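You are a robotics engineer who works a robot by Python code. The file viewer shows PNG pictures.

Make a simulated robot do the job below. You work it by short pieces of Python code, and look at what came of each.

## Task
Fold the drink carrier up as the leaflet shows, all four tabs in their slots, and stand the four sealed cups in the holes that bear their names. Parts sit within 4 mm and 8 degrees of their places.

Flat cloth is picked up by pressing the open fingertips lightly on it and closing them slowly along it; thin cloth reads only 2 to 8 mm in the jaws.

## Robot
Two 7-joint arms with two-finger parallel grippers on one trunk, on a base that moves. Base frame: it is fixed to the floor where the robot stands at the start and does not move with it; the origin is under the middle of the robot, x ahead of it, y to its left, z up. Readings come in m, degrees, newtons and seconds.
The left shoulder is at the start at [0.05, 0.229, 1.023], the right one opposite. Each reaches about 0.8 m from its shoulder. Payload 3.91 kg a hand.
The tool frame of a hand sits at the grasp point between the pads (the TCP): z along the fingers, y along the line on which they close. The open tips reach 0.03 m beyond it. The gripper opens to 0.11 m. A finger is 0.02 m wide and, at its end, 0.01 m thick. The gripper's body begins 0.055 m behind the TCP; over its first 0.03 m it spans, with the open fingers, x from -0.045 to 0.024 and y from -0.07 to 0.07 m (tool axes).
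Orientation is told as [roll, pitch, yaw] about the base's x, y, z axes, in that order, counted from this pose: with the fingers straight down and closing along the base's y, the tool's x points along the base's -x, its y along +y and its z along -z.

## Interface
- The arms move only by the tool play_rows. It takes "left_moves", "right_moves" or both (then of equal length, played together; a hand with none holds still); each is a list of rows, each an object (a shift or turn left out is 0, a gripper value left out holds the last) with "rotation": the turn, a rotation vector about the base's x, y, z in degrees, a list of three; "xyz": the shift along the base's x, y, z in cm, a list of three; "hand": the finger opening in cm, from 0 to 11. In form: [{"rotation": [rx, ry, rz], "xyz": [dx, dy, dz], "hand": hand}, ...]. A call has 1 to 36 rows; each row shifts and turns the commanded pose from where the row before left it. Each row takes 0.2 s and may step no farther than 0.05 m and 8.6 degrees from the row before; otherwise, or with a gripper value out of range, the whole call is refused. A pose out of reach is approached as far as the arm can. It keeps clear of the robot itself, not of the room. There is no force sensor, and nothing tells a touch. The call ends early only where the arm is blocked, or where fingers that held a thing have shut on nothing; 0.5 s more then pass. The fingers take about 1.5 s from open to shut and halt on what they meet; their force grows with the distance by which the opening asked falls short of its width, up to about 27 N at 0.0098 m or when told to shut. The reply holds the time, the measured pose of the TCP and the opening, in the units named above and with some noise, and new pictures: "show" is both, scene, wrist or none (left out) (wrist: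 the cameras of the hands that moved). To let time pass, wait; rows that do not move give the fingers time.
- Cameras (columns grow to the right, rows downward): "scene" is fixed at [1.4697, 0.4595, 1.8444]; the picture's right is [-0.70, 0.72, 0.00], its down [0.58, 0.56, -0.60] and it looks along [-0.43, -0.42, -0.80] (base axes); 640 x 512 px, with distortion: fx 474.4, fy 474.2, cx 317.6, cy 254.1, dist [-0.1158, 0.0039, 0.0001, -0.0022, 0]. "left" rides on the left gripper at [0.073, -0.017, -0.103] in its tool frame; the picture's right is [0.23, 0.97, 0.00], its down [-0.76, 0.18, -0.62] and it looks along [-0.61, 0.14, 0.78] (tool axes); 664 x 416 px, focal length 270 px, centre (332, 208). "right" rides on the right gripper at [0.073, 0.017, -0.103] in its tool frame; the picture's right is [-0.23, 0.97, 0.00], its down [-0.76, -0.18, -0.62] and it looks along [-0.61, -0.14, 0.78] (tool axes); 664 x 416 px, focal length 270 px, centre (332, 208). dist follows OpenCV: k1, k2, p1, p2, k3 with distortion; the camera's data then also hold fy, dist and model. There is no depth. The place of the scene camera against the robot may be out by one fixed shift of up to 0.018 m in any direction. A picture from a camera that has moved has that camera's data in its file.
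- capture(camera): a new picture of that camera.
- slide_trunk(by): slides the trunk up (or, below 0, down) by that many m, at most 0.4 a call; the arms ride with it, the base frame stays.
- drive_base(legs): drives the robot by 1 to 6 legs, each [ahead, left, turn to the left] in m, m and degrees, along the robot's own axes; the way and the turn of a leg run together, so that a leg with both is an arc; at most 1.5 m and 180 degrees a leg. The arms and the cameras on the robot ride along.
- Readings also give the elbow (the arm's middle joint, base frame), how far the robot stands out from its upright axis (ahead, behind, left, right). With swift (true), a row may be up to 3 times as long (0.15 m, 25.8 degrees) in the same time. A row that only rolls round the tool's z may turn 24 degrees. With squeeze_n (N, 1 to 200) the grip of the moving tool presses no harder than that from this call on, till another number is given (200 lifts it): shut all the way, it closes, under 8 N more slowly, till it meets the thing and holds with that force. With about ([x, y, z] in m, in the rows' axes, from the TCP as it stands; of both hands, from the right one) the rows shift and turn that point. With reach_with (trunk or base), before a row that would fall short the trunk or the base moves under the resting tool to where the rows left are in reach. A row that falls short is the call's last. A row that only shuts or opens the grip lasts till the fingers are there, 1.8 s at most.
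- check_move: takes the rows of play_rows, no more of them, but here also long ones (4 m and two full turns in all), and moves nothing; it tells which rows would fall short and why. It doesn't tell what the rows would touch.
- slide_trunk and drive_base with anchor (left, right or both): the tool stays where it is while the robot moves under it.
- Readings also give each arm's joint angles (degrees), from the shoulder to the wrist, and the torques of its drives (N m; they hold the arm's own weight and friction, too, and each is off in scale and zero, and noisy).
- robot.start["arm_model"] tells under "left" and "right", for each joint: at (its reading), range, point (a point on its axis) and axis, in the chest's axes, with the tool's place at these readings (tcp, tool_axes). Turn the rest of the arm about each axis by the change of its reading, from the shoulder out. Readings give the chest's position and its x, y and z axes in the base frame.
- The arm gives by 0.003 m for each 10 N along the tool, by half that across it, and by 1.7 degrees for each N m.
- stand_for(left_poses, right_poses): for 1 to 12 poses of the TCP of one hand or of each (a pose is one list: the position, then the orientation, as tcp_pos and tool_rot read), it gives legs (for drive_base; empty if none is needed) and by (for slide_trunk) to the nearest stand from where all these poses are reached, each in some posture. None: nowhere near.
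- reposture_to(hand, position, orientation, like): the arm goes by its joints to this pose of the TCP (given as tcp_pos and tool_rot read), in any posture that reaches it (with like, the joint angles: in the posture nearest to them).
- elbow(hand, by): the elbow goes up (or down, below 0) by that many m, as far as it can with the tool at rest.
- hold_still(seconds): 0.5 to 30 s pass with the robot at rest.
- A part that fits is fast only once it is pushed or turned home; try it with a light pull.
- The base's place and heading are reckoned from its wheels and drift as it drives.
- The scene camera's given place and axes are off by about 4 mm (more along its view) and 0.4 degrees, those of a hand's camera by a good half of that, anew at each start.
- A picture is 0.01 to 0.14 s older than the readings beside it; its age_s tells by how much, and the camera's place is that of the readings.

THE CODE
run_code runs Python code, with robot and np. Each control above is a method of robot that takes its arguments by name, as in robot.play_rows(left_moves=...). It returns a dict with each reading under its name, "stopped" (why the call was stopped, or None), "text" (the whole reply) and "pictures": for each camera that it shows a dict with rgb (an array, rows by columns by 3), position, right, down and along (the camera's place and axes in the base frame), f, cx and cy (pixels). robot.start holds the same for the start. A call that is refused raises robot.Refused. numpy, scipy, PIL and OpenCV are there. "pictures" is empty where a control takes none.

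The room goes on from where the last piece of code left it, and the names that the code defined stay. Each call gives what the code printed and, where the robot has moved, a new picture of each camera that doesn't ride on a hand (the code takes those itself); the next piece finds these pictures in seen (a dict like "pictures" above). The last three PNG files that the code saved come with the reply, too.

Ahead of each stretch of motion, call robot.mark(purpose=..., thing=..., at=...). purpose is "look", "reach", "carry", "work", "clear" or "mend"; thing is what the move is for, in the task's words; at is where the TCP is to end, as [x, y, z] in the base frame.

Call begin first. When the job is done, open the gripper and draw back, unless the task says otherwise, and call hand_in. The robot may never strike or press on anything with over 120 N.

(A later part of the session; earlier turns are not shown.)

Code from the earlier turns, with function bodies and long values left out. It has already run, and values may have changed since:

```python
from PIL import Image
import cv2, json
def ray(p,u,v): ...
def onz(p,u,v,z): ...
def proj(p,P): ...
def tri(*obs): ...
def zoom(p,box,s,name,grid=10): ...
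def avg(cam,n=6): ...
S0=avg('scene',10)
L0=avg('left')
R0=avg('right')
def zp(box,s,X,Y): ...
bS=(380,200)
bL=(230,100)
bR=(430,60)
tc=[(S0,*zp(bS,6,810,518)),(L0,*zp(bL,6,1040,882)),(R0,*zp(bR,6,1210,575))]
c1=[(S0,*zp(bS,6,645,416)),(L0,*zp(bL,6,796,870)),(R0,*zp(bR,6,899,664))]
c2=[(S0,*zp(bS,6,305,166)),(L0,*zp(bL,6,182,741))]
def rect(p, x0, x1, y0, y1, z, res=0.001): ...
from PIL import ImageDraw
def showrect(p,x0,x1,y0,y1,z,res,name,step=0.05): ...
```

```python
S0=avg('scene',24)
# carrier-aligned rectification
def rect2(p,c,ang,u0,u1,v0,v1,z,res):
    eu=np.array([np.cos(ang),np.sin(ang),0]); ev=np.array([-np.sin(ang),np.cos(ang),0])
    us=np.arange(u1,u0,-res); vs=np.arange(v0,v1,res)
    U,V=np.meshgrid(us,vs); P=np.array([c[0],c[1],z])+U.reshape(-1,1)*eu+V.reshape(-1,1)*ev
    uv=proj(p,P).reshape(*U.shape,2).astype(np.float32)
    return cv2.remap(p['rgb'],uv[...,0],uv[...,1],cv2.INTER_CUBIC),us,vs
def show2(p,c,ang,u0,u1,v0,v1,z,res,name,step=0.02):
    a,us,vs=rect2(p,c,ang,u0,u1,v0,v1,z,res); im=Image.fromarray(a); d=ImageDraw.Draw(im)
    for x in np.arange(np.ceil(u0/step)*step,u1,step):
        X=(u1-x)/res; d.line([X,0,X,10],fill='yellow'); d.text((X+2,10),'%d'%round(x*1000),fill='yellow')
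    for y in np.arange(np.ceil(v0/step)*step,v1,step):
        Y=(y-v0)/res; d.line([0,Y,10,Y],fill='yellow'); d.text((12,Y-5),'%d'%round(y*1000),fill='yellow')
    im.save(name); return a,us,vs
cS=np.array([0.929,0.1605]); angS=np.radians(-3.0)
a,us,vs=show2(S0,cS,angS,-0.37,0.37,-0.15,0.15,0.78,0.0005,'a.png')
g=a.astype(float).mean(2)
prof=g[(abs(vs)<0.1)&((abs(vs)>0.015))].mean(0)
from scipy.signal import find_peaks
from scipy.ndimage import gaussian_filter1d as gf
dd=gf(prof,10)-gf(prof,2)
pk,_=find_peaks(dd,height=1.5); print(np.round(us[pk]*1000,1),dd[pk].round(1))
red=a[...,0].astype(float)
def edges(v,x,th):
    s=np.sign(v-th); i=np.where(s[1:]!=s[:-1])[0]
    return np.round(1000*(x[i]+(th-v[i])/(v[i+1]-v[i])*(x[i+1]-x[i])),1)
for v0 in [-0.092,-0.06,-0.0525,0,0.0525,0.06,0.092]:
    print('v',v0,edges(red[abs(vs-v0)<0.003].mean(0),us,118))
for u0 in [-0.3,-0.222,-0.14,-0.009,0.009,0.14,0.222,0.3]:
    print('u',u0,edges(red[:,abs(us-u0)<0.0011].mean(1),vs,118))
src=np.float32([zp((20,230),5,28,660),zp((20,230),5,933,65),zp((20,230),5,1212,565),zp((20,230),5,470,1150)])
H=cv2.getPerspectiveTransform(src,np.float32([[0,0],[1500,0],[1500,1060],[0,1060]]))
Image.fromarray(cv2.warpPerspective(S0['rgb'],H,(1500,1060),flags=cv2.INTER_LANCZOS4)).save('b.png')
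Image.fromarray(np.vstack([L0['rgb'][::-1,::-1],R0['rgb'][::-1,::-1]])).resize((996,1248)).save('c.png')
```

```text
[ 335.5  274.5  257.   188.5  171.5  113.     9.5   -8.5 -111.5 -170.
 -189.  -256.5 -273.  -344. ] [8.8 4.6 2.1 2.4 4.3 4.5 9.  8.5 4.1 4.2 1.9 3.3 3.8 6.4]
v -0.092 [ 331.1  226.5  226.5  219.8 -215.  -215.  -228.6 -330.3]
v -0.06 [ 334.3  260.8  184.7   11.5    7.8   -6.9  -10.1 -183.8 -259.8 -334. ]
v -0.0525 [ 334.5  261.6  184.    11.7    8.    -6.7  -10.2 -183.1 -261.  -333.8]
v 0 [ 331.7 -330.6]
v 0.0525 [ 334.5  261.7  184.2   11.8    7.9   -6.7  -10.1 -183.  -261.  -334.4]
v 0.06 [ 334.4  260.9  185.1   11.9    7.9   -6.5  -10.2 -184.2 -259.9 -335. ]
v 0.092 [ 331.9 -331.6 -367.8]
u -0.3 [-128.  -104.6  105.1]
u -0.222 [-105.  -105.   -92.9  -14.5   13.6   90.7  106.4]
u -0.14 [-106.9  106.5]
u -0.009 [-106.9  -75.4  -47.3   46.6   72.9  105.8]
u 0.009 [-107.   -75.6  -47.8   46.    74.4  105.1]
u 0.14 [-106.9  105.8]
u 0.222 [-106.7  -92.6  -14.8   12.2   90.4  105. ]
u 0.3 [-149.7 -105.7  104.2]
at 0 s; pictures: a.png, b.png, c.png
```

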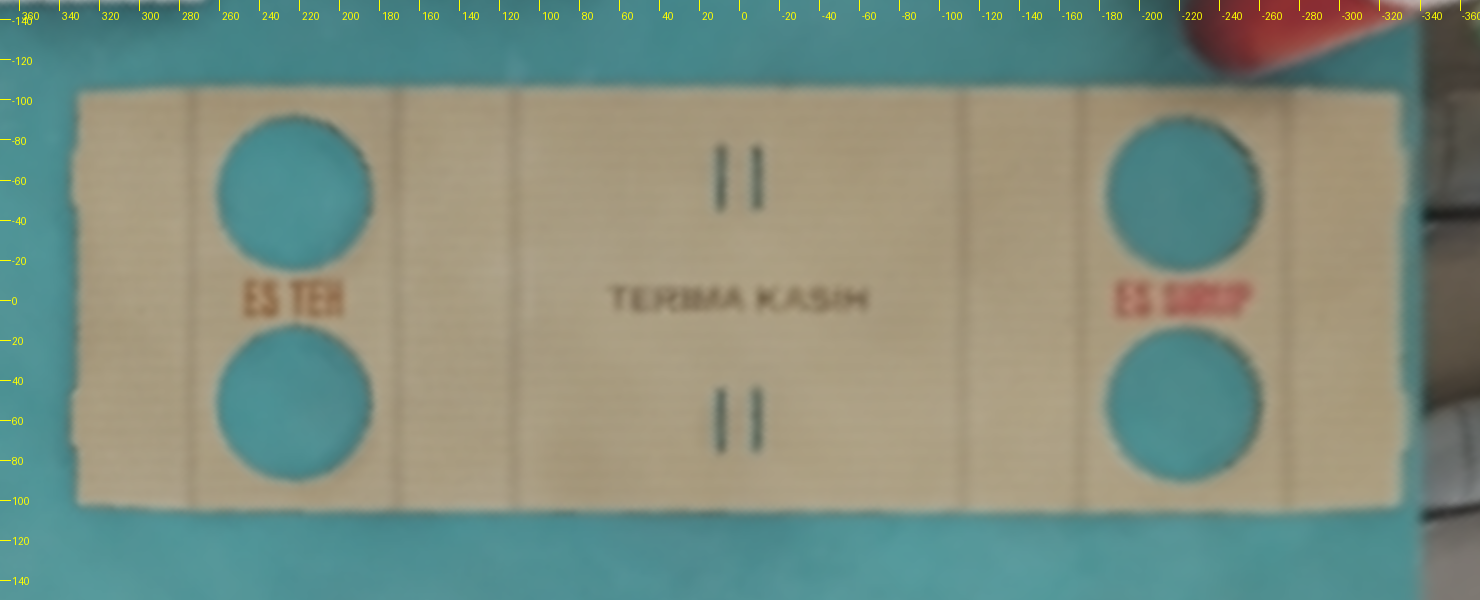

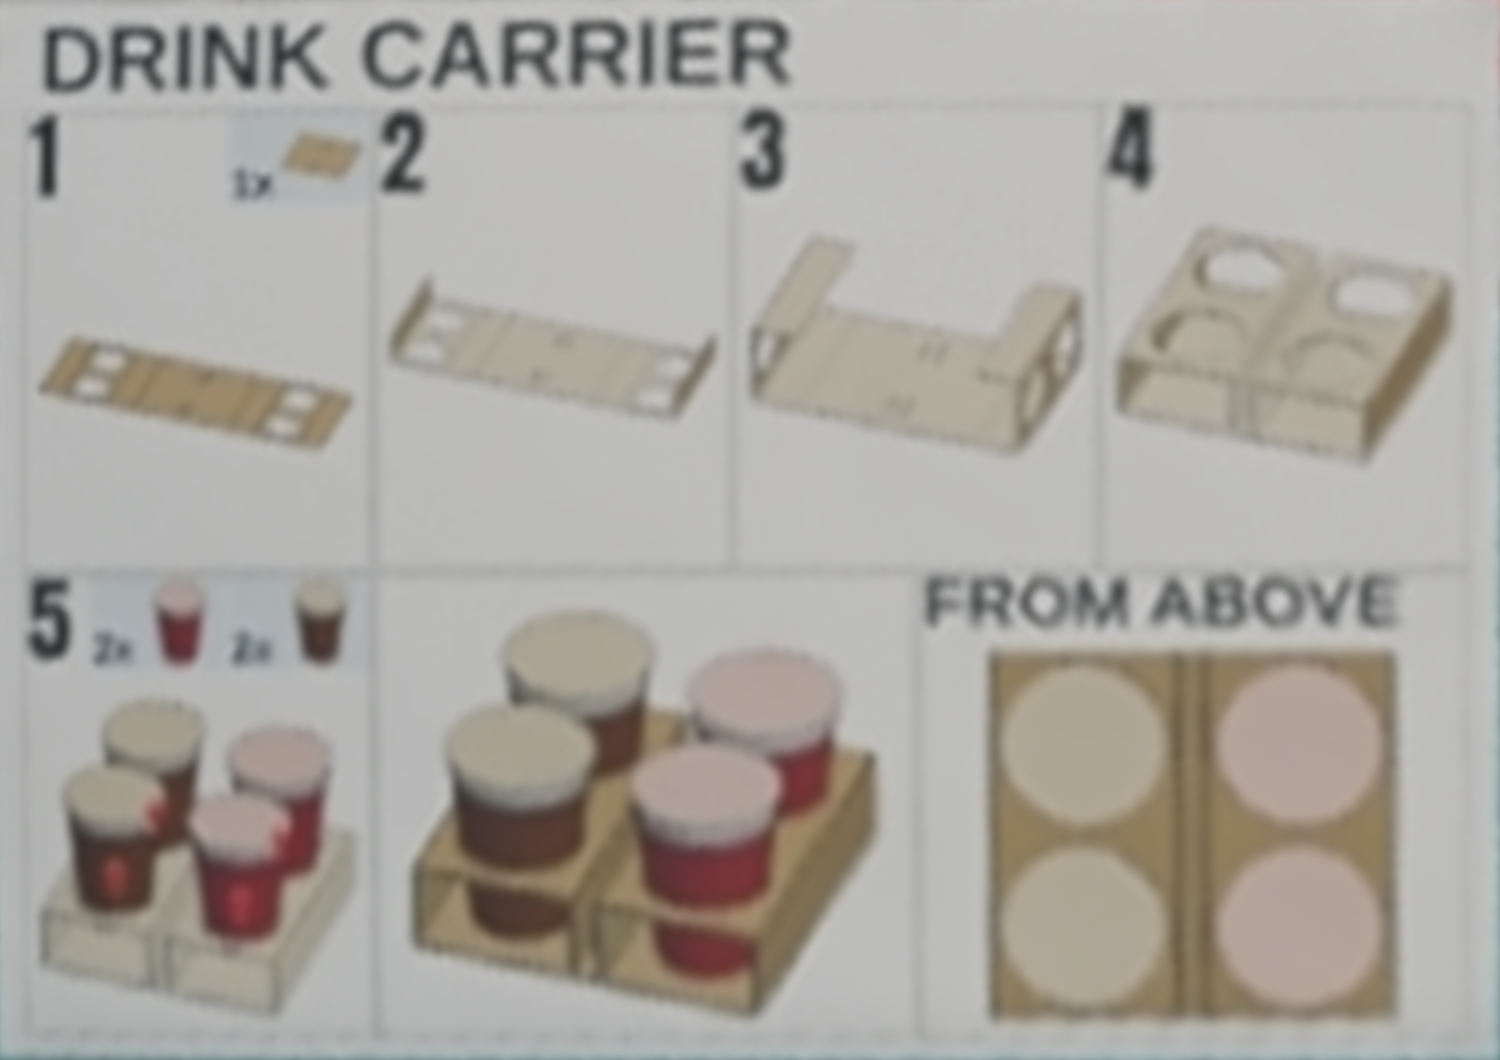

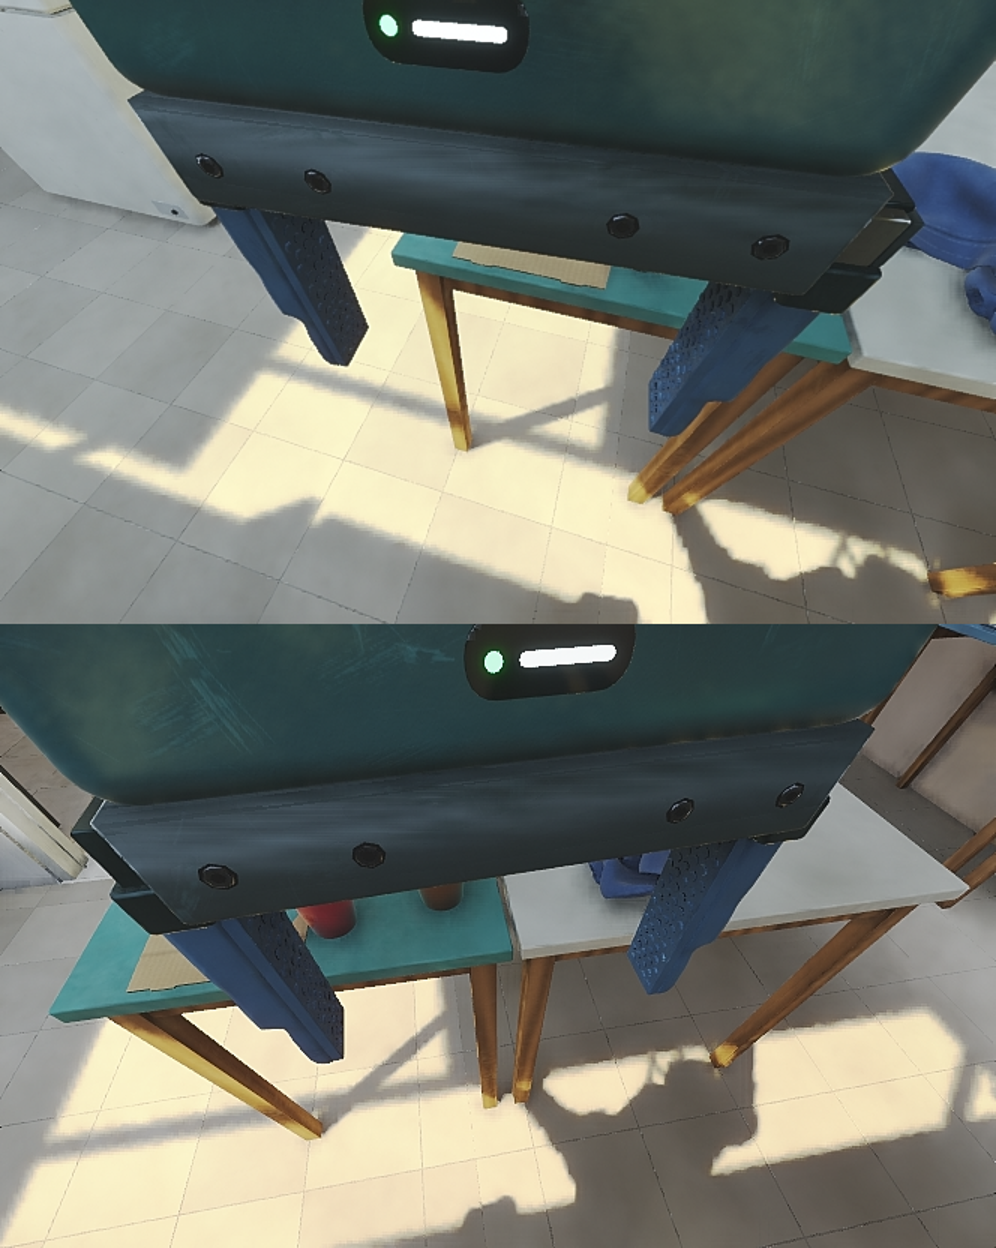

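```python
from scipy.spatial.transform import Rotation as Rot, Slerp
print('freezer',onz(L0,523,268,0),onz(L0,640,290,0),onz(L0,663,310,0), 'free floor',onz(L0,663,200,0),onz(L0,663,100,0),onz(L0,663,0,0))
RD=np.diag([-1.,1,-1])
def R_of(rpy): return Rot.from_euler('xyz',rpy,degrees=True).as_matrix()@RD
def rpy_of(R): return Rot.from_matrix(R@RD).as_euler('xyz',degrees=True)
def rv(v): return Rot.from_rotvec(np.radians(v)).as_matrix()
def Rzx(z,x):
    z=np.array(z,float);z/=np.linalg.norm(z);x=np.array(x,float);x-=z*(x@z);x/=np.linalg.norm(x)
    return np.stack([x,np.cross(z,x),z],1)
def rows_of(P0,poses):
    out=[];p,R=P0[:2]
    for q in poses:
        r={'xyz':[float(a) for a in (q[0]-p)*100],'rotation':[float(a) for a in Rot.from_matrix(q[1]@R.T).as_rotvec(degrees=True)]}
        if len(q)>2 and q[2] is not None: r['hand']=float(q[2])
        out.append(r);p,R=q[:2]
    return out
def state(): return robot.capture(camera='scene')
def pose(st,h): return (np.array(st[h+'_tcp_pos']),R_of(st[h+'_tool_rot']))
AM=robot.start['arm_model']
def fk(h,q,all=False):
    m=AM[h];R=np.eye(3);t=np.zeros(3);pts=[];axs=[]
    for i in range(7):
        a=np.array(m['axis'][i]);a/=np.linalg.norm(a);p=np.array(m['point'][i])
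        pts.append(R@p+t);axs.append(R@a)
        Ri=rv(a*(q[i]-m['at'][i])); t=t+R@(p-Ri@p); R=R@Ri
    P=R@np.array(m['tcp'])+t; RR=R@np.array(m['tool_axes']).T
    return (P,RR,np.array(pts),np.array(axs)) if all else (P,RR)
from scipy.optimize import least_squares
def ik(h,P,R,q0,w=0.0003):
    lo,hi=np.array(AM[h]['range']).T
    def f(q):
        p,r=fk(h,q); return np.r_[(p-P)*10,Rot.from_matrix(r@R.T).as_rotvec(),w*(q-q0)]
    s=least_squares(f,np.clip(q0,lo+.1,hi-.1),bounds=(lo,hi)); return s.x,np.linalg.norm(s.fun[:6])
A1,LW,LD,LF=0.1123,0.0584,0.103,0.0575
def chain(t1,t2,t3,g):
    a=np.radians(np.cumsum([t1,t2,t3])); d=np.stack([np.cos(a),np.sin(a)],1)
    return np.array([A1,0])+LW*d[0]+LD*d[1]+g*d[2], d[2]
st=state(); print(st['text'])
def relpose(s,X,z,t,opt=-1,g=0.029):
    p,d=chain(*t,g); return (np.array([X,s*p[0],z+p[1]]),Rzx([1,0,0],opt*np.array([0,s*d[0],d[1]])))
seq=[(0,0,0),(0,0,45),(0,0,90),(0,45,90),(0,90,90),(45,90,90),(90,90,90)]
for X in (0.5,0.58):
  for z in (0.78,0.68):
    for opt in (-1,1):
        ps=[relpose(1,X,z,t,opt) for t in seq]
        c=robot.check_move(left_moves=rows_of(pose(st,'left'),ps))
        print(X,z,opt,c['text'][:600])
print(c.keys())
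```

```text
freezer [1.35076811 1.70896316 0.        ] [1.37349969 2.69551054 0.        ] [1.54734011 3.11463605 0.        ] free floor [0.68434414 2.06667272 0.        ] [0.2684795  1.56167513 0.        ] [0.00470161 1.24136129 0.        ]
taken
Traceback (most recent call last):
  File "code6", line 47, in <module>
    c=robot.check_move(left_moves=rows_of(pose(st,'left'),ps))
                                          ~~~~^^^^^^^^^^^
  File "code6", line 19, in pose
    def pose(st,h): return (np.array(st[h+'_tcp_pos']),R_of(st[h+'_tool_rot']))
                                     ~~^^^^^^^^^^^^^^
KeyError: 'left_tcp_pos'
at 0 s; pictures: none, as the robot has not moved
```

```python
print(st.keys())
st=robot.start
for X in (0.5,0.58):
  for z in (0.78,0.68):
    for opt in (-1,1):
        ps=[relpose(1,X,z,t,opt) for t in seq]
        c=robot.check_move(left_moves=rows_of(pose(st,'left'),ps))
        print(X,z,opt,c['text'][:800])
print(c)
```

```text
dict_keys(['stopped', 'text', 'taken', 'pictures'])
0.5 0.78 -1 left hand would fall short: row 1, 3, 4, 5, 6, 7 (row 1: joint 5 at its end (1 is at the shoulder); short by 0.117 m and 38.0 degrees; another posture of the arm reaches the last pose; with reach_with the robot looks for a place from which the rows are in reach)
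0.5 0.78 1 left hand would fall short: row 1, 2, 3, 4, 5, 6 (row 1: joint 3, 5 at its end (1 is at the shoulder); short by 0.108 m and 36.0 degrees; another posture of the arm reaches the last pose; with reach_with the robot looks for a place from which the rows are in reach)
0.5 0.68 -1 left hand would fall short: row 1, 3, 4, 5, 6, 7 (row 1: joint 5 at its end (1 is at the shoulder); short by 0.166 m and 45.0 degrees; another posture of the arm reaches the last pose; with reach_with the robot looks for a place from which the rows are in reach)
0.5 0.68 1 left hand would fall short: row 1, 2, 3, 4, 5, 6, 7 (row 1: joint 3, 5 at its end (1 is at the shoulder); short by 0.153 m and 41.0 degrees; another posture of the arm reaches the last pose; with reach_with the robot looks for a place from which the rows are in reach)
0.58 0.78 -1 left hand would fall short: row 3, 4, 5, 6, 7 (row 3: joint 5, 7 at its end (1 is at the shoulder); short by 0.01 m and 16.0 degrees; another posture of the arm reaches the last pose; with reach_with the robot looks for a place from which the rows are in reach)
0.58 0.78 1 left hand would fall short: row 1, 2, 3, 4, 5, 6, 7 (row 1: joint 3, 5 at its end (1 is at the shoulder); short by 0.115 m and 34.0 degrees; another posture of the arm reaches the last pose; with reach_with the robot looks for a place from which the rows are in reach)
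0.58 0.68 -1 left hand would fall short: row 3, 4, 5, 6, 7 (row 3: joint 5, 7 at its end (1 is at the shoulder); short by 0.008 m and 15.0 degrees; another posture of the arm reaches the last pose; with reach_with the robot looks for a place from which the rows are in reach)
0.58 0.68 1 left hand would fall short: row 1, 2, 3, 4, 5, 6, 7 (row 1: joint 3, 5 at its end (1 is at the shoulder); short by 0.157 m and 39.0 degrees; another posture of the arm reaches the last pose; with reach_with the robot looks for a place from which the rows are in reach)
{'stopped': None, 'text': 'left hand would fall short: row 1, 2, 3, 4, 5, 6, 7 (row 1: joint 3, 5 at its end (1 is at the shoulder); short by 0.157 m and 39.0 degrees; another posture of the arm reaches the last pose; with reach_with the robot looks for a place from which the rows are in reach)', 'left hand would fall short': 'row 1, 2, 3, 4, 5, 6, 7 (row 1: joint 3, 5 at its end (1 is at the shoulder); short by 0.157 m and 39.0 degrees; another posture of the arm reaches the last pose; with reach_with the robot looks for a place from which the rows are in reach)', 'pictures': {}}
at 0 s; pictures: scene
```

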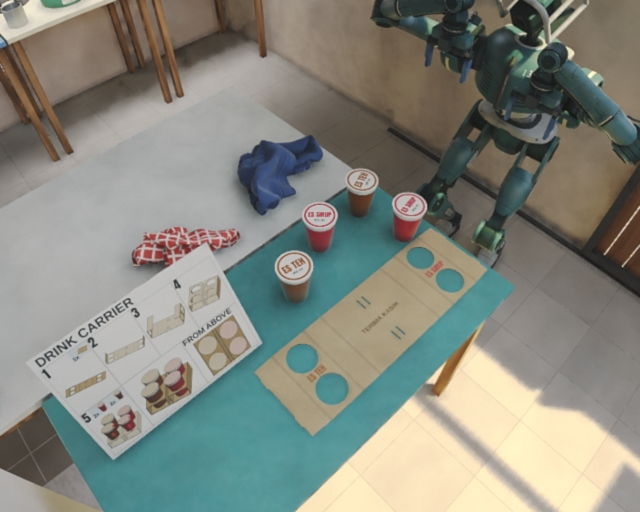

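```python
import time
def ikfree(h,P,R,q0,j,val):
    def f(q):
        p,r=fk(h,q); return np.r_[(p-P)*10,Rot.from_matrix(r@R.T).as_rotvec(),0.02*(q[j]-val)]
    s=least_squares(f,q0,method='lm'); return s.x,np.linalg.norm(s.fun)
print([np.round(a,3) for a in fk('left',np.zeros(7),True)])
print([np.round(a,3) for a in fk('right',np.zeros(7),True)])
t0=time.time()
for X,dz in ((0.55,-0.24),(0.55,-0.36),(0.55,-0.12)):
  for j2 in (0,20,45):
    q=np.array([0,j2,0,80,0,20,0.]); print(X,dz,j2)
    for t in seq:
        P,R=relpose(1,X,dz,t,-1); q,e=ikfree('left',P,R,q,1,j2); print('   ',t,q.round(0),round(e,3))
print(time.time()-t0)
```

```text
[array([ 0.05 ,  0.229, -0.8  ]), array([[-1., -0.,  0.],
       [-0.,  1., -0.],
       [-0., -0., -1.]]), array([[ 0.05 ,  0.165,  0.   ],
       [ 0.05 ,  0.229,  0.   ],
       [ 0.05 ,  0.229, -0.093],
       [ 0.07 ,  0.229, -0.31 ],
       [ 0.05 ,  0.229, -0.406],
       [ 0.05 ,  0.229, -0.61 ],
       [ 0.05 ,  0.229, -0.665]]), array([[ 0., -1.,  0.],
       [ 1.,  0.,  0.],
       [-0.,  0.,  1.],
       [ 0., -1.,  0.],
       [-0.,  0.,  1.],
       [ 0., -1.,  0.],
       [-0.,  0.,  1.]])]
[array([ 0.05 , -0.229, -0.8  ]), array([[-1.,  0.,  0.],
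       [ 0.,  1., -0.],
       [-0., -0., -1.]]), array([[ 0.05 , -0.165,  0.   ],
       [ 0.05 , -0.229,  0.   ],
       [ 0.05 , -0.229, -0.093],
       [ 0.07 , -0.229, -0.31 ],
       [ 0.05 , -0.229, -0.406],
       [ 0.05 , -0.229, -0.61 ],
       [ 0.05 , -0.229, -0.665]]), array([[ 0., -1.,  0.],
       [-1.,  0.,  0.],
       [-0.,  0., -1.],
       [-0., -1., -0.],
       [-0., -0., -1.],
       [-0., -1.,  0.],
       [ 0., -0., -1.]])]
0.55 -0.24 0
    (0, 0, 0) [  1.  -0.  14. 106.  39. -22.  53.] 0.0
    (0, 0, 45) [  2.  -0.  12. 109.  31. -24.  16.] 0.0
    (0, 0, 90) [  2.  -0.   8. 111.  21. -24. -19.] 0.0
    (0, 45, 90) [  6.  -0.  -1. 119.  -2. -36. -43.] 0.0
    (0, 90, 90) [ 10.   0. -17. 118. -26. -41. -67.] 0.0
    (45, 90, 90) [ 16.   0. -33. 110. -45. -49. -92.] 0.0
    (90, 90, 90) [  17.    0.  -43.   97.  -60.  -49. -116.] 0.0
0.55 -0.24 20
    (0, 0, 0) [ -1.  20.  -2. 106.  -9. -15. 118.] 0.0
    (0, 0, 45) [  0.  20.  -3. 109.  -8. -20.  72.] 0.0
    (0, 0, 90) [  1.  20.  -6. 111. -14. -23.  34.] 0.0
    (0, 45, 90) [  9.  20. -14. 119. -17. -39.  -9.] 0.0
    (0, 90, 90) [ 19.  20. -33. 118. -32. -52. -39.] 0.0
    (45, 90, 90) [ 36.  20. -58. 110. -38. -68. -66.] 0.0
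    (90, 90, 90) [ 56.  18. -90.  98. -34. -80. -84.] 0.046
0.55 -0.24 45
    (0, 0, 0) [  7.  45. -27. 106. 132.  30.   1.] 0.0
    (0, 0, 45) [  8.  45. -26. 109. 138.  32. -51.] 0.0
    (0, 0, 90) [ 11.  45. -31. 111. 140.  37. -97.] 0.0
    (0, 45, 90) [  24.   45.  -40.  119.  152.   51. -152.] 0.0
    (0, 90, 90) [  66.   44.  -90.  118.  155.   75. -174.] 0.031
    (45, 90, 90) [  65.   34.  -90.  114.  155.   72. -221.] 0.272
    (90, 90, 90) [  57.   27.  -90.  104.  147.   66. -263.] 0.445
0.55 -0.36 0
    (0, 0, 0) [  0.  -0.  13.  84. -67.  15. 157.] 0.0
    (0, 0, 45) [ -0.   0.  12.  89. -81.  12. 126.] 0.0
    (0, 0, 90) [ -1.  -0.   8.  91. -89.   8.  89.] 0.0
    (0, 45, 90) [  -1.    0.   -1.  104. -185.   12.  140.] 0.0
    (0, 90, 90) [   1.    0.  -16.  103. -230.   21.  138.] 0.0
    (45, 90, 90) [   7.    0.  -32.   95. -249.   34.  115.] 0.0
    (90, 90, 90) [  15.    0.  -46.   77. -262.   44.   94.] 0.0
0.55 -0.36 20
    (0, 0, 0) [ -0.  20. -10.  84.  57.  12.  53.] 0.0
    (0, 0, 45) [ -1.  20. -10.  89.  78.  10. -13.] 0.0
    (0, 0, 90) [ -0.  20. -13.  91.  93.  13. -73.] 0.0
    (0, 45, 90) [   2.   20.  -19.  104.  130.   24. -157.] 0.0
    (0, 90, 90) [  11.   20.  -37.  103.  124.   40. -194.] 0.0
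    (45, 90, 90) [  30.   20.  -65.   95.  126.   61. -226.] 0.0
    (90, 90, 90) [  44.   15.  -90.   80.  131.   69. -252.] 0.13
0.55 -0.36 45
    (0, 0, 0) [  18.   45.  -55.   84. -258.   42.  401.] 0.0
    (0, 0, 45) [  16.   45.  -50.   89. -254.   40.  350.] 0.0
    (0, 0, 90) [  19.   45.  -55.   91. -249.   43.  300.] 0.0
    (0, 45, 90) [  25.   45.  -58.  104. -233.   50.  237.] 0.0
    (0, 90, 90) [  51.   41.  -90.  104. -222.   67.  197.] 0.111
    (45, 90, 90) [  51.   31.  -90.  100. -221.   64.  148.] 0.337
    (90, 90, 90) [  45.   23.  -90.   88. -227.   58.  108.] 0.533
0.55 -0.12 0
    (0, 0, 0) [ 11.   0.  15. 120.  21. -43.  71.] 0.0
    (0, 0, 45) [ 14.  -0.  13. 122.  18. -47.  30.] 0.0
    (0, 0, 90) [ 14.   0.   9. 123.  12. -48. -10.] 0.0
    (0, 45, 90) [ 24.  -0.  -1. 126.  -1. -60. -44.] 0.0
    (0, 90, 90) [ 28.  -0. -18. 124. -18. -64. -73.] 0.0
    (45, 90, 90) [  33.   -0.  -35.  117.  -31.  -69. -102.] 0.0
    (90, 90, 90) [  31.    0.  -45.  108.  -42.  -65. -132.] 0.0
0.55 -0.12 20
    (0, 0, 0) [  8.  20.   3. 120.   9. -38. 102.] 0.0
    (0, 0, 45) [ 11.  20.   2. 122.   8. -42.  59.] 0.0
    (0, 0, 90) [ 13.  20.  -2. 123.   3. -45.  18.] 0.0
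    (0, 45, 90) [ 26.  20. -13. 126.  -3. -61. -20.] 0.0
    (0, 90, 90) [ 37.  20. -33. 124. -16. -71. -50.] 0.0
    (45, 90, 90) [ 54.  20. -57. 117. -20. -81. -75.] 0.0
    (90, 90, 90) [ 74.  19. -90. 109. -16. -89. -90.] 0.021
0.55 -0.12 45
    (0, 0, 0) [ 11.  45. -15. 120. -11. -38. 145.] 0.0
    (0, 0, 45) [ 15.  45. -16. 122.  -8. -42.  98.] 0.0
    (0, 0, 90) [ 19.  45. -21. 123. -10. -47.  55.] 0.0
    (0, 45, 90) [ 39.  45. -35. 126.  -5. -63.  12.] 0.0
    (0, 90, 90) [ 87.  45. -90. 124.  -3. -79.   1.] 0.005
    (45, 90, 90) [ 85.  35. -90. 120.  -5. -77. -45.] 0.253
    (90, 90, 90) [ 74.  29. -90. 114. -16. -73. -89.] 0.412
0.7430529594421387
at 0 s; pictures: none, as the robot has not moved
```

```python
CH=np.array(st['chest position'])
def dragpose(s,X,z,pitch=60,Y=0.222):
    c,sn=np.cos(np.radians(pitch)),np.sin(np.radians(pitch))
    return (np.array([X,s*Y,z]),Rzx([c,0,-sn],[0,-s,0]))
for h,s in (('left',1),('right',-1)):
  for Xf in (0.52,0.56):
    pre=dragpose(s,Xf+0.14,0.90)
    q,e=ikfree(h,pre[0]-CH,pre[1],np.array([40,20,0,80,0,-60,90.]),1,20); print(h,Xf,q.round(0),e)
    q0=np.array(st[h+'_joint angles'])
    path=[]
    for a in np.linspace(0,1,19)[1:]:
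        P,R=fk(h,q0+(q-q0)*a); path.append((P+CH,R))
    if Xf==0.52: print(np.round([p[0] for p in path[::2]],2).tolist())
    rest=[dragpose(s,Xf+0.17,0.82),dragpose(s,Xf+0.04,0.82),dragpose(s,Xf-0.05,0.83,30,0.27),relpose(s,Xf-0.05,0.78,(0,0,0))]+[relpose(s,Xf,0.78,t) for t in seq]
    print('  jointpath',robot.check_move(**{h+'_moves':rows_of(pose(st,h),path+rest)})['text'])
    print('  direct',robot.check_move(**{h+'_moves':rows_of(pose(st,h),[pre]+rest)})['text'])
showrect(L0,-0.2,2.4,-0.2,2.2,0.0,0.003,'a.png',0.2)
showrect(R0,-0.2,2.4,-0.2,2.2,0.0,0.003,'b.png',0.2)
```

```text
left 0.52 [ 65.  20. -32.  73.  33. -95. 112.] 6.450665643043429e-15
[[0.31, 0.11, 1.06], [0.3, 0.04, 1.12], [0.33, -0.01, 1.2], [0.39, -0.01, 1.28], [0.49, 0.03, 1.33], [0.6, 0.1, 1.31], [0.68, 0.16, 1.22], [0.72, 0.2, 1.09], [0.69, 0.22, 0.96]]
  jointpath every row is in reach
  direct left hand would fall short: row 4, 5, 6, 7, 8, 9, 10, 11, 12 (row 4: joint 5 at its end (1 is at the shoulder); short by 0.009 m and 3.0 degrees; another posture of the arm reaches the last pose; with reach_with the robot looks for a place from which the rows are in reach)
left 0.56 [ 75.  20. -46.  57.  43. -85. 112.] 3.299837704711784e-15
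  jointpath every row is in reach
  direct left hand would fall short: row 4, 5, 6, 7, 8, 9, 10, 11, 12 (row 4: joint 5 at its end (1 is at the shoulder); short by 0.004 m and 1.0 degrees; another posture of the arm reaches the last pose; with reach_with the robot looks for a place from which the rows are in reach)
right 0.52 [ 65.  20. -32.  73.  33. -95. 112.] 2.980305896958515e-15
[[0.33, -0.07, 1.12], [0.32, 0.01, 1.16], [0.34, 0.04, 1.24], [0.4, 0.04, 1.31], [0.5, -0.01, 1.35], [0.61, -0.07, 1.32], [0.69, -0.14, 1.23], [0.72, -0.19, 1.1], [0.69, -0.22, 0.96]]
  jointpath every row is in reach
  direct right hand would fall short: row 4, 5, 6, 7, 8, 9, 10, 11, 12 (row 4: joint 5 at its end (1 is at the shoulder); short by 0.008 m and 3.0 degrees; another posture of the arm reaches the last pose; with reach_with the robot looks for a place from which the rows are in reach)
right 0.56 [ 75.  20. -45.  57.  43. -85. 112.] 4.7173434712227285e-15
  jointpath every row is in reach
  direct right hand would fall short: row 4, 5, 6, 7, 8, 9, 10, 11, 12 (row 4: joint 5 at its end (1 is at the shoulder); short by 0.004 m and 1.0 degrees; another posture of the arm reaches the last pose; with reach_with the robot looks for a place from which the rows are in reach)
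at 0 s; pictures: scene, a.png, b.png
```

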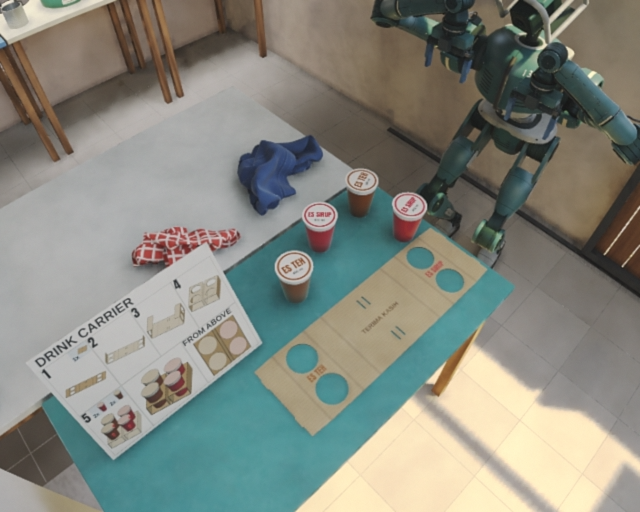

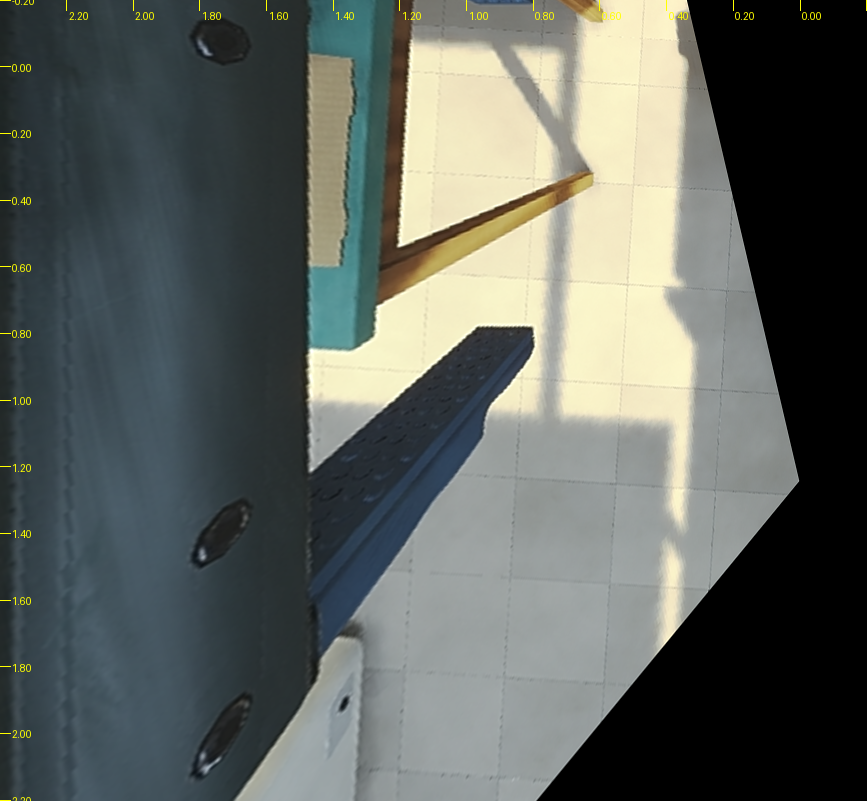

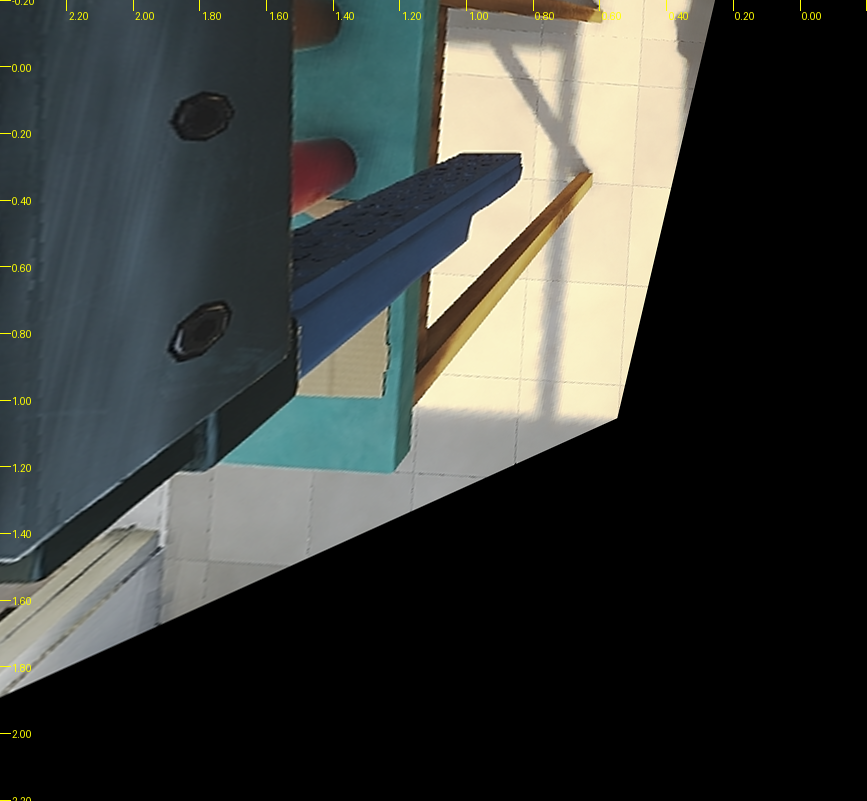

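```python
def flip_path(h,q0,P0,Pend,Rend,n=20,j2=20):
    # all in chest frame: TCP goes straight, wrist joints go linearly
    q1,e=ikfree(h,Pend,Rend,np.array([40,20,0,80,0,-60,90.]),1,j2)
    q=q0.copy();out=[];qs=[]
    off=P0-fk(h,q0)[0]
    for a in np.linspace(0,1,n+1)[1:]:
        ql=q0+(q1-q0)*a; P=P0+(Pend-P0)*a; qp=q.copy()
        def f(x):
            qq=np.r_[x,ql[4:]]; return np.r_[(fk(h,qq)[0]+off*(1-a)-P)*30,0.01*(x[1]-ql[1]),0.004*(x-qp[:4])]
        x=least_squares(f,q[:4]).x; q=np.r_[x,ql[4:]]
        out.append((P,fk(h,q)[1] if a<1 else Rend)); qs.append(q)
    return out,np.array(qs)
for h,s in (('left',1),('right',-1)):
  for Xf in (0.52,0.56):
    pre=dragpose(s,Xf+0.08,0.92,50)
    q0=np.array(st[h+'_joint angles'])
    path,qs=flip_path(h,q0,pose(st,h)[0]-CH,pre[0]-CH,pre[1],22)
    path=[(p+CH,R) for p,R in path]
    if Xf==0.52:
        for (p,R),q in list(zip(path,qs))[1::2]: print(p.round(2),R[:,2].round(2),R[:,0].round(2),q.round(0))
    print('total turn',sum(np.linalg.norm(r['rotation']) for r in rows_of(pose(st,h),path)))
    rest=[dragpose(s,Xf+0.17,0.82),dragpose(s,Xf+0.04,0.82),dragpose(s,Xf-0.05,0.83,30,0.27),relpose(s,Xf-0.05,0.78,(0,0,0))]+[relpose(s,Xf,0.78,t) for t in seq]
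    print('  path',robot.check_move(**{h+'_moves':rows_of(pose(st,h),path+rest)})['text'])
```

```text
[0.34 0.17 1.04] [-0.07 -0.24 -0.97] [-0.8  -0.57  0.2 ] [123.  52. -88. 114. -50.  95. -76.]
[0.37 0.17 1.03] [ 0.05 -0.15 -0.99] [-0.32 -0.94  0.13] [ 155.   43. -131.  114.  -43.   76.  -57.]
[0.39 0.18 1.02] [ 0.19 -0.26 -0.95] [ 0.19 -0.94  0.3 ] [ 166.   37. -150.  117.  -36.   56.  -38.]
[0.42 0.18 1.01] [ 0.36 -0.38 -0.86] [ 0.6  -0.61  0.52] [ 171.   35. -162.  121.  -28.   36.  -19.]
[0.44 0.19 0.99] [ 0.53 -0.42 -0.74] [ 0.78 -0.1   0.62] [ 171.   32. -169.  125.  -21.   17.   -0.]
[0.47 0.19 0.98] [ 0.69 -0.4  -0.61] [0.73 0.41 0.55] [ 167.   30. -172.  128.  -14.   -3.   18.]
[0.5  0.2  0.97] [ 0.82 -0.3  -0.48] [0.5  0.8  0.34] [ 160.   28. -171.  130.   -6.  -23.   37.]
[0.52 0.21 0.96] [ 0.92 -0.16 -0.36] [0.19 0.98 0.04] [ 151.   26. -167.  130.    1.  -43.   56.]
[0.55 0.21 0.94] [ 0.98  0.02 -0.22] [-0.09  0.95 -0.3 ] [ 139.   24. -161.  126.    8.  -62.   75.]
[0.57 0.22 0.93] [ 0.96  0.26 -0.06] [-0.24  0.72 -0.65] [ 126.   21. -152.  117.   16.  -82.   94.]
[0.6  0.22 0.92] [ 0.64  0.   -0.77] [ 0. -1.  0.] [ 109.   17. -138.   99.   23. -102.  113.]
total turn 455.922451896898
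  path left hand would fall short: row 18, 19, 20, 21, 22, 23, 24, 25, 26, 27, 28, 29, 30, 31, 32, 33 (row 18: joint 5, 7 at its end (1 is at the shoulder); short by 0.014 m and 14.0 degrees; another posture of the arm reaches the last pose; with reach_with the robot looks for a place from which the rows are in reach)
total turn 455.3988090425325
  path left hand would fall short: row 18, 19, 20, 21, 22, 23, 24, 25, 26, 27, 28, 29, 30, 31, 32, 33 (row 18: joint 5, 7 at its end (1 is at the shoulder); short by 0.012 m and 11.0 degrees; another posture of the arm reaches the last pose; with reach_with the robot looks for a place from which the rows are in reach)
[ 0.36 -0.12  1.09] [ 0.01  0.15 -0.99] [-0.82  0.56  0.08] [135.  40. -96. 104. -48.  95. -78.]
[ 0.38 -0.13  1.08] [ 0.16  0.1  -0.98] [-0.38  0.93  0.04] [ 159.   33. -128.  107.  -41.   76.  -59.]
[ 0.41 -0.14  1.06] [ 0.28  0.22 -0.93] [0.1  0.96 0.25] [ 168.   30. -146.  112.  -34.   56.  -40.]
[ 0.43 -0.15  1.04] [ 0.42  0.34 -0.84] [0.5  0.69 0.52] [ 172.   28. -158.  118.  -27.   36.  -21.]
[ 0.45 -0.16  1.02] [ 0.57  0.4  -0.72] [0.71 0.2  0.67] [ 172.   27. -165.  123.  -19.   17.   -2.]
[ 0.48 -0.17  1.01] [ 0.71  0.39 -0.59] [ 0.7  -0.34  0.63] [ 168.   25. -169.  127.  -12.   -3.   17.]
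[ 0.5  -0.18  0.99] [ 0.83  0.31 -0.46] [ 0.51 -0.76  0.41] [ 161.   24. -170.  129.   -5.  -23.   36.]
[ 0.53 -0.19  0.97] [ 0.93  0.17 -0.33] [ 0.21 -0.97  0.09] [ 152.   23. -166.  129.    2.  -43.   55.]
[ 0.55 -0.2   0.95] [ 0.98 -0.01 -0.2 ] [-0.07 -0.96 -0.27] [ 140.   22. -161.  125.    9.  -62.   74.]
[ 0.58 -0.21  0.94] [ 0.97 -0.25 -0.05] [-0.23 -0.73 -0.64] [ 126.   20. -152.  116.   16.  -82.   93.]
[ 0.6  -0.22  0.92] [ 0.64  0.   -0.77] [0. 1. 0.] [ 109.   17. -138.   99.   23. -102.  112.]
total turn 455.0920488710191
  path right hand would fall short: row 18, 19, 20, 21, 22, 23, 24, 25, 26, 27, 28, 29, 30, 31, 32, 33 (row 18: joint 5, 7 at its end (1 is at the shoulder); short by 0.016 m and 14.0 degrees; another posture of the arm reaches the last pose; with reach_with the robot looks for a place from which the rows are in reach)
total turn 454.5327362268616
  path right hand would fall short: row 18, 19, 20, 21, 22, 23, 24, 25, 26, 27, 28, 29, 30, 31, 32, 33 (row 18: joint 5, 7 at its end (1 is at the shoulder); short by 0.014 m and 11.0 degrees; another posture of the arm reaches the last pose; with reach_with the robot looks for a place from which the rows are in reach)
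at 0 s; pictures: scene
```

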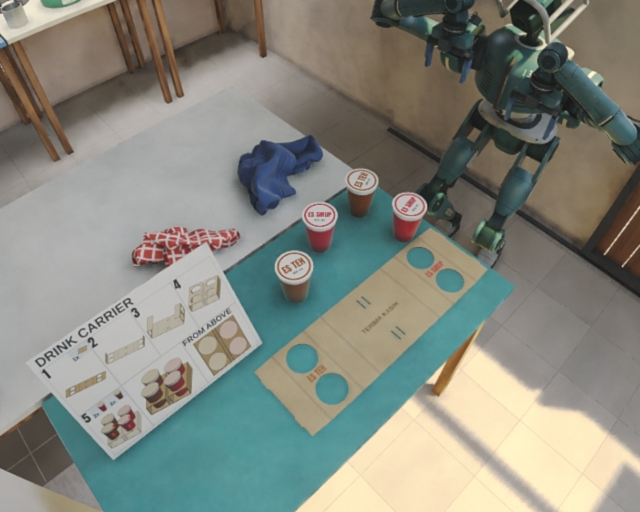

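```python
def opt_path(h,q0,q1,n=22,wq=0.012,wp=12,wr=1.0,K=3,m=12):
    def Q(c,N):
        a=np.linspace(0,1,N+1)[:,None]
        return q0+(q1-q0)*a+sum(np.sin((k+1)*np.pi*a)*c[7*k:7*k+7] for k in range(K))
    lo,hi=np.array(AM[h]['range']).T
    def f(c):
        q=Q(c,m); F=[fk(h,x) for x in q]
        r=[wq*np.diff(q,axis=0).ravel()*np.tile([1.5,1.5,1.5,1,1,.7,.5],m),wp*np.diff([x[0] for x in F],axis=0).ravel()]
        r+= [wr*Rot.from_matrix(np.array([F[i+1][1]@F[i][1].T for i in range(m)])).as_rotvec().ravel()]
        r+= [0.05*np.maximum(0,q-hi+5).ravel(),0.05*np.maximum(0,lo+5-q).ravel()]
        return np.concatenate(r)
    c=least_squares(f,np.zeros(7*K),max_nfev=15).x
    q=Q(c,n)[1:]; return [fk(h,x) for x in q],q
PATHS={}
Xf=0.54
for h,s in (('left',1),('right',-1)):
    pre=dragpose(s,Xf+0.06,0.92,40)
    q0=np.array(st[h+'_joint angles'])
    q1,e=ikfree(h,pre[0]-CH,pre[1],np.array([40,20,0,80,0,-60,90.]),2,-25)
    path,qs=opt_path(h,q0,q1)
    PATHS[h]=(path,qs)
    path=[(p+CH,R) for p,R in path]
    for (p,R),q in list(zip(path,qs))[1::2]: print(p.round(2),R[:,2].round(2),R[:,0].round(2),q.round(0))
    print('total turn',sum(np.linalg.norm(r['rotation']) for r in rows_of(pose(st,h),path)))
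    rest=[dragpose(s,Xf+0.17,0.82),dragpose(s,Xf+0.04,0.82),dragpose(s,Xf-0.05,0.83,30,0.27),relpose(s,Xf-0.05,0.78,(0,0,0))]+[relpose(s,Xf,0.78,t) for t in seq]
    print('  path',robot.check_move(**{h+'_moves':rows_of(pose(st,h),path+rest)})['text'])
```

```text
[0.34 0.16 1.04] [-0.37 -0.24 -0.9 ] [-0.82 -0.37  0.44] [ 98.  44. -63. 105. -47. 112. -76.]
[0.36 0.16 1.03] [-0.62 -0.5  -0.61] [-0.32 -0.54  0.78] [ 85.  45. -59.  94. -35. 109. -57.]
[0.39 0.16 1.02] [-0.67 -0.72 -0.19] [ 0.29 -0.49  0.82] [ 70.  45. -53.  86. -23. 102. -38.]
[0.42 0.17 1.01] [-0.5  -0.83  0.23] [ 0.78 -0.32  0.54] [ 55.  45. -45.  84. -13.  91. -19.]
[0.46 0.17 1.  ] [-0.17 -0.83  0.53] [ 0.98 -0.18  0.03] [ 40.  44. -36.  88.  -4.  74.   0.]
[0.49 0.17 0.99] [ 0.23 -0.74  0.63] [ 0.85 -0.15 -0.5 ] [ 28.  43. -29.  97.   2.  49.  19.]
[0.52 0.17 0.99] [ 0.59 -0.62  0.52] [ 0.49 -0.24 -0.84] [ 22.  42. -24. 108.   6.  20.  38.]
[0.55 0.18 0.97] [ 0.84 -0.46  0.28] [ 0.07 -0.42 -0.9 ] [ 21.  39. -21. 116.   9. -12.  57.]
[0.57 0.2  0.95] [ 0.96 -0.27 -0.02] [-0.21 -0.68 -0.7 ] [ 26.  36. -21. 119.  12. -41.  77.]
[0.59 0.22 0.93] [ 0.93 -0.11 -0.34] [-0.23 -0.91 -0.34] [ 36.  32. -23. 114.  17. -67.  98.]
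[0.6  0.22 0.92] [ 0.77 -0.   -0.64] [ 0. -1. -0.] [ 48.  26. -25. 105.  23. -91. 119.]
total turn 375.8170257910881
  path left hand would fall short: row 19, 20, 21, 22, 23, 24, 25, 26, 32, 33 (row 19: joint 3, 5 at its end (1 is at the shoulder); short by 0.009 m and 8.0 degrees; another posture of the arm reaches the last pose; with reach_with the robot looks for a place from which the rows are in reach)
[ 0.35 -0.12  1.09] [-0.38  0.25 -0.89] [-0.82  0.36  0.45] [107.  35. -68.  93. -43. 112. -76.]
[ 0.38 -0.12  1.08] [-0.63  0.5  -0.59] [-0.33  0.51  0.79] [ 93.  37. -64.  85. -31. 108. -56.]
[ 0.4  -0.13  1.06] [-0.7   0.7  -0.16] [0.28 0.47 0.84] [ 77.  39. -57.  81. -20. 102. -36.]
[ 0.44 -0.14  1.04] [-0.54  0.8   0.27] [0.77 0.33 0.55] [ 61.  39. -48.  81. -10.  90. -17.]
[ 0.47 -0.15  1.03] [-0.2   0.79  0.57] [0.98 0.22 0.04] [ 45.  40. -38.  87.  -3.  72.   2.]
[ 0.5  -0.15  1.02] [0.21 0.72 0.66] [ 0.85  0.2  -0.48] [ 32.  39. -30.  97.   3.  47.  20.]
[ 0.53 -0.16  1.01] [0.58 0.61 0.55] [ 0.49  0.28 -0.83] [ 25.  39. -25. 108.   6.  17.  39.]
[ 0.55 -0.17  0.99] [0.84 0.46 0.3 ] [ 0.07  0.45 -0.89] [ 24.  38. -22. 116.   9. -13.  58.]
[ 0.57 -0.19  0.96] [ 0.96  0.27 -0.01] [-0.2   0.69 -0.69] [ 28.  35. -22. 119.  12. -42.  78.]
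[ 0.59 -0.21  0.93] [ 0.93  0.11 -0.34] [-0.23  0.92 -0.33] [ 37.  31. -23. 114.  17. -68.  98.]
[ 0.6  -0.22  0.92] [ 0.77  0.   -0.64] [ 0.  1. -0.] [ 48.  27. -25. 105.  23. -91. 119.]
total turn 373.9701365525818
  path right hand would fall short: row 19, 20, 21, 22, 23, 24, 25, 26, 32, 33 (row 19: joint 3, 5 at its end (1 is at the shoulder); short by 0.01 m and 8.0 degrees; another posture of the arm reaches the last pose; with reach_with the robot looks for a place from which the rows are in reach)
at 0 s; pictures: scene
```

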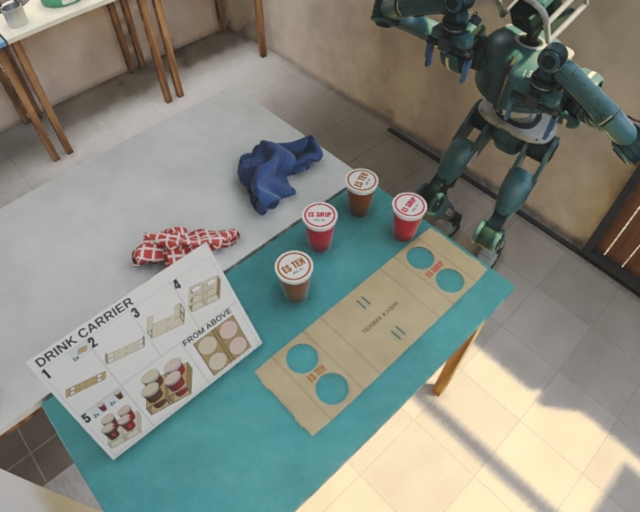

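```python
def via(s,X,Y,z,yaw,pitch,roll):
    # yaw inward, pitch up, roll: 0 camera down, 90 camera inward
    R=rv([0,0,-s*yaw])@rv([0,-pitch,0])@rv([-s*roll,0,0])@Rzx([1,0,0],[0,0,-1])
    return (np.array([X,s*Y,z]),R)
t0=time.time();res=[]
h,s='left',1
pre=dragpose(s,Xf+0.06,0.92,40)
rest=[dragpose(s,Xf+0.17,0.82),dragpose(s,Xf+0.04,0.82),dragpose(s,Xf-0.05,0.83,30,0.27),relpose(s,Xf-0.05,0.78,(0,0,0))]+[relpose(s,Xf,0.78,t) for t in seq]
for X,Y,z in ((0.48,0.13,1.03),(0.55,0.16,0.95)):
 for yaw in (20,40,60):
  for pitch in (5,20,35):
    v=via(s,X,Y,z,yaw,pitch,60)
    rows=rows_of(pose(st,h),[v,pre]+rest)
    tx=robot.check_move(**{h+'_moves':rows})['text']
    print(X,yaw,pitch,round(sum(np.linalg.norm(r['rotation']) for r in rows[:2])),tx[:110])
print(time.time()-t0)
```

```text
0.48 20 5 161 left hand would fall short: row 1, 2, 5, 6, 7, 8, 9, 10, 11, 12, 13 (row 1: joint 5 at its end (1 is at the sh
0.48 20 20 185 left hand would fall short: row 2, 3, 4, 5, 6, 9, 10, 11, 12, 13 (row 2: the arm would meet the robot's body; 
0.48 20 35 211 left hand would fall short: row 1, 2, 3, 4, 5, 6, 9, 10, 11, 12, 13 (row 1: joint 4 at its end (1 is at the sh
0.48 40 5 168 left hand would fall short: row 5, 6, 7, 8, 9, 10, 11, 12, 13 (row 5: joint 5 at its end (1 is at the shoulder
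0.48 40 20 190 left hand would fall short: row 5, 6, 7, 8, 9, 10, 11, 12, 13 (row 5: joint 5 at its end (1 is at the shoulder
0.48 40 35 214 left hand would fall short: row 2, 3, 4, 5, 6, 9, 10, 11, 12, 13 (row 2: joint 5 at its end (1 is at the shoul
0.48 60 5 181 left hand would fall short: row 5, 6, 7, 8, 9, 10, 11, 12, 13 (row 5: joint 5 at its end (1 is at the shoulder
0.48 60 20 201 left hand would fall short: row 5, 6, 7, 8, 9, 10, 11, 12, 13 (row 5: joint 5 at its end (1 is at the shoulder
0.48 60 35 223 left hand would fall short: row 1, 5, 6, 7, 8, 9, 10, 11, 12, 13 (row 1: joint 7 at its end (1 is at the shoul
0.55 20 5 161 left hand would fall short: row 2, 3, 4, 5, 6, 7, 8, 9, 10, 11, 12, 13 (row 2: the arm would meet the robot's 
0.55 20 20 185 left hand would fall short: row 2, 3, 4, 5, 6, 7, 8, 9, 10, 11, 12, 13 (row 2: the arm would meet the robot's 
0.55 20 35 211 left hand would fall short: row 2, 3, 4, 5, 6, 9, 10, 11, 12, 13 (row 2: the arm would meet the robot's body; 
0.55 40 5 168 left hand would fall short: row 5, 6, 7, 8, 9, 10, 11, 12, 13 (row 5: joint 5 at its end (1 is at the shoulder
0.55 40 20 190 left hand would fall short: row 5, 6, 7, 8, 9, 10, 11, 12, 13 (row 5: joint 5 at its end (1 is at the shoulder
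0.55 40 35 214 left hand would fall short: row 2, 3, 4, 5, 6, 7, 8, 9, 10, 11, 12, 13 (row 2: joint 5 at its end (1 is at the
0.55 60 5 181 left hand would fall short: row 5, 6, 7, 8, 9, 10, 11, 12, 13 (row 5: joint 5 at its end (1 is at the shoulder
0.55 60 20 201 left hand would fall short: row 1, 2, 5, 6, 7, 8, 9, 10, 11, 12, 13 (row 1: joint 7 at its end (1 is at the sh
0.55 60 35 223 left hand would fall short: row 1, 2, 5, 6, 7, 8, 9, 10, 11, 12, 13 (row 1: joint 7 at its end (1 is at the sh
26.293286561965942
at 0 s; pictures: scene
```

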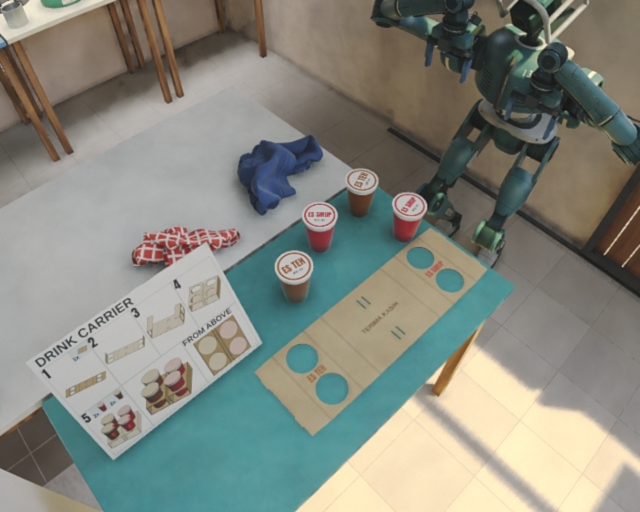

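```python
ang=np.radians(-3.0); EV=np.array([-np.sin(ang),np.cos(ang),0]); EU=np.array([np.cos(ang),np.sin(ang),0])
C0=np.array([0.935,0.168,0.78]); goal=C0+0.77*EV
def arcleg(cur,g,hd):
    th=np.radians(hd-cur[2]); d=rv([0,0,-cur[2]])[:2,:2]@(np.array(g[:2])-np.array(cur[:2]))
    V=np.array([[np.sin(th)/th,-(1-np.cos(th))/th],[(1-np.cos(th))/th,np.sin(th)/th]]) if abs(th)>1e-6 else np.eye(2)
    a=np.linalg.solve(V,d); return np.array([a[0],a[1],np.degrees(th)])
leg=arcleg(st['robot x, y, heading'],goal,-93.0); print(goal,leg)
robot.mark(purpose='reach',thing='drink carrier',at=[1.12,0.62,1.06])
st=robot.drive_base(legs=[[float(x) for x in leg*0.6]])
print(st['text'])
L1=avg('left',3);R1=avg('right',3)
def both(L,R,name='c.png',s=1.5,flip=True):
    a=np.vstack([L['rgb'][::-1,::-1],R['rgb'][::-1,::-1]] if flip else [L['rgb'],R['rgb']])
    Image.fromarray(a).resize((int(664*s),int(832*s)),Image.BICUBIC).save(name)
both(L1,R1,s=1)
```

```text
[0.97529869 0.93694474 0.78      ] [-1.19868552e-02  1.51416416e+00 -9.30000000e+01]
t: 8.2
left_tcp_pos: [0.7125, 0.608, 1.0564]
left_tool_rot: [-0.2, 0.0, -54.7]
left_opening: 0.1101
left_joint angles: [108.8, 42.3, -64.8, 117.0, -57.7, 115.2, -94.6]
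left_joint torques: [7.33, -1.5, 2.74, -2.8, 0.0, -0.02, -0.03]
left_elbow: [0.9086, 0.7937, 1.1103]
right_tcp_pos: [0.5002, 0.435, 1.112]
right_tool_rot: [0.1, 0.1, -54.9]
right_opening: 0.1098
right_joint angles: [119.5, 31.9, -71.1, 102.3, -54.8, 115.2, -97.0]
right_joint torques: [7.94, -0.58, 4.81, -1.94, -0.01, 0.02, 0.08]
right_elbow: [0.2576, 0.3237, 1.163]
trunk travel left (down, up): [-0.243, 0.26]
robot x, y, heading: [0.4045, 0.7717, -54.7]
stands out: [0.378, 0.295, 0.493, 0.443]
chest position: [0.4007, 0.7719, 1.0238]
chest axes: [[0.5773, -0.8166, 0.0], [0.8166, 0.5773, -0.0003], [0.0003, 0.0002, 1.0]]
cut short: leg 1
at 8 s; pictures: scene, c.png
```

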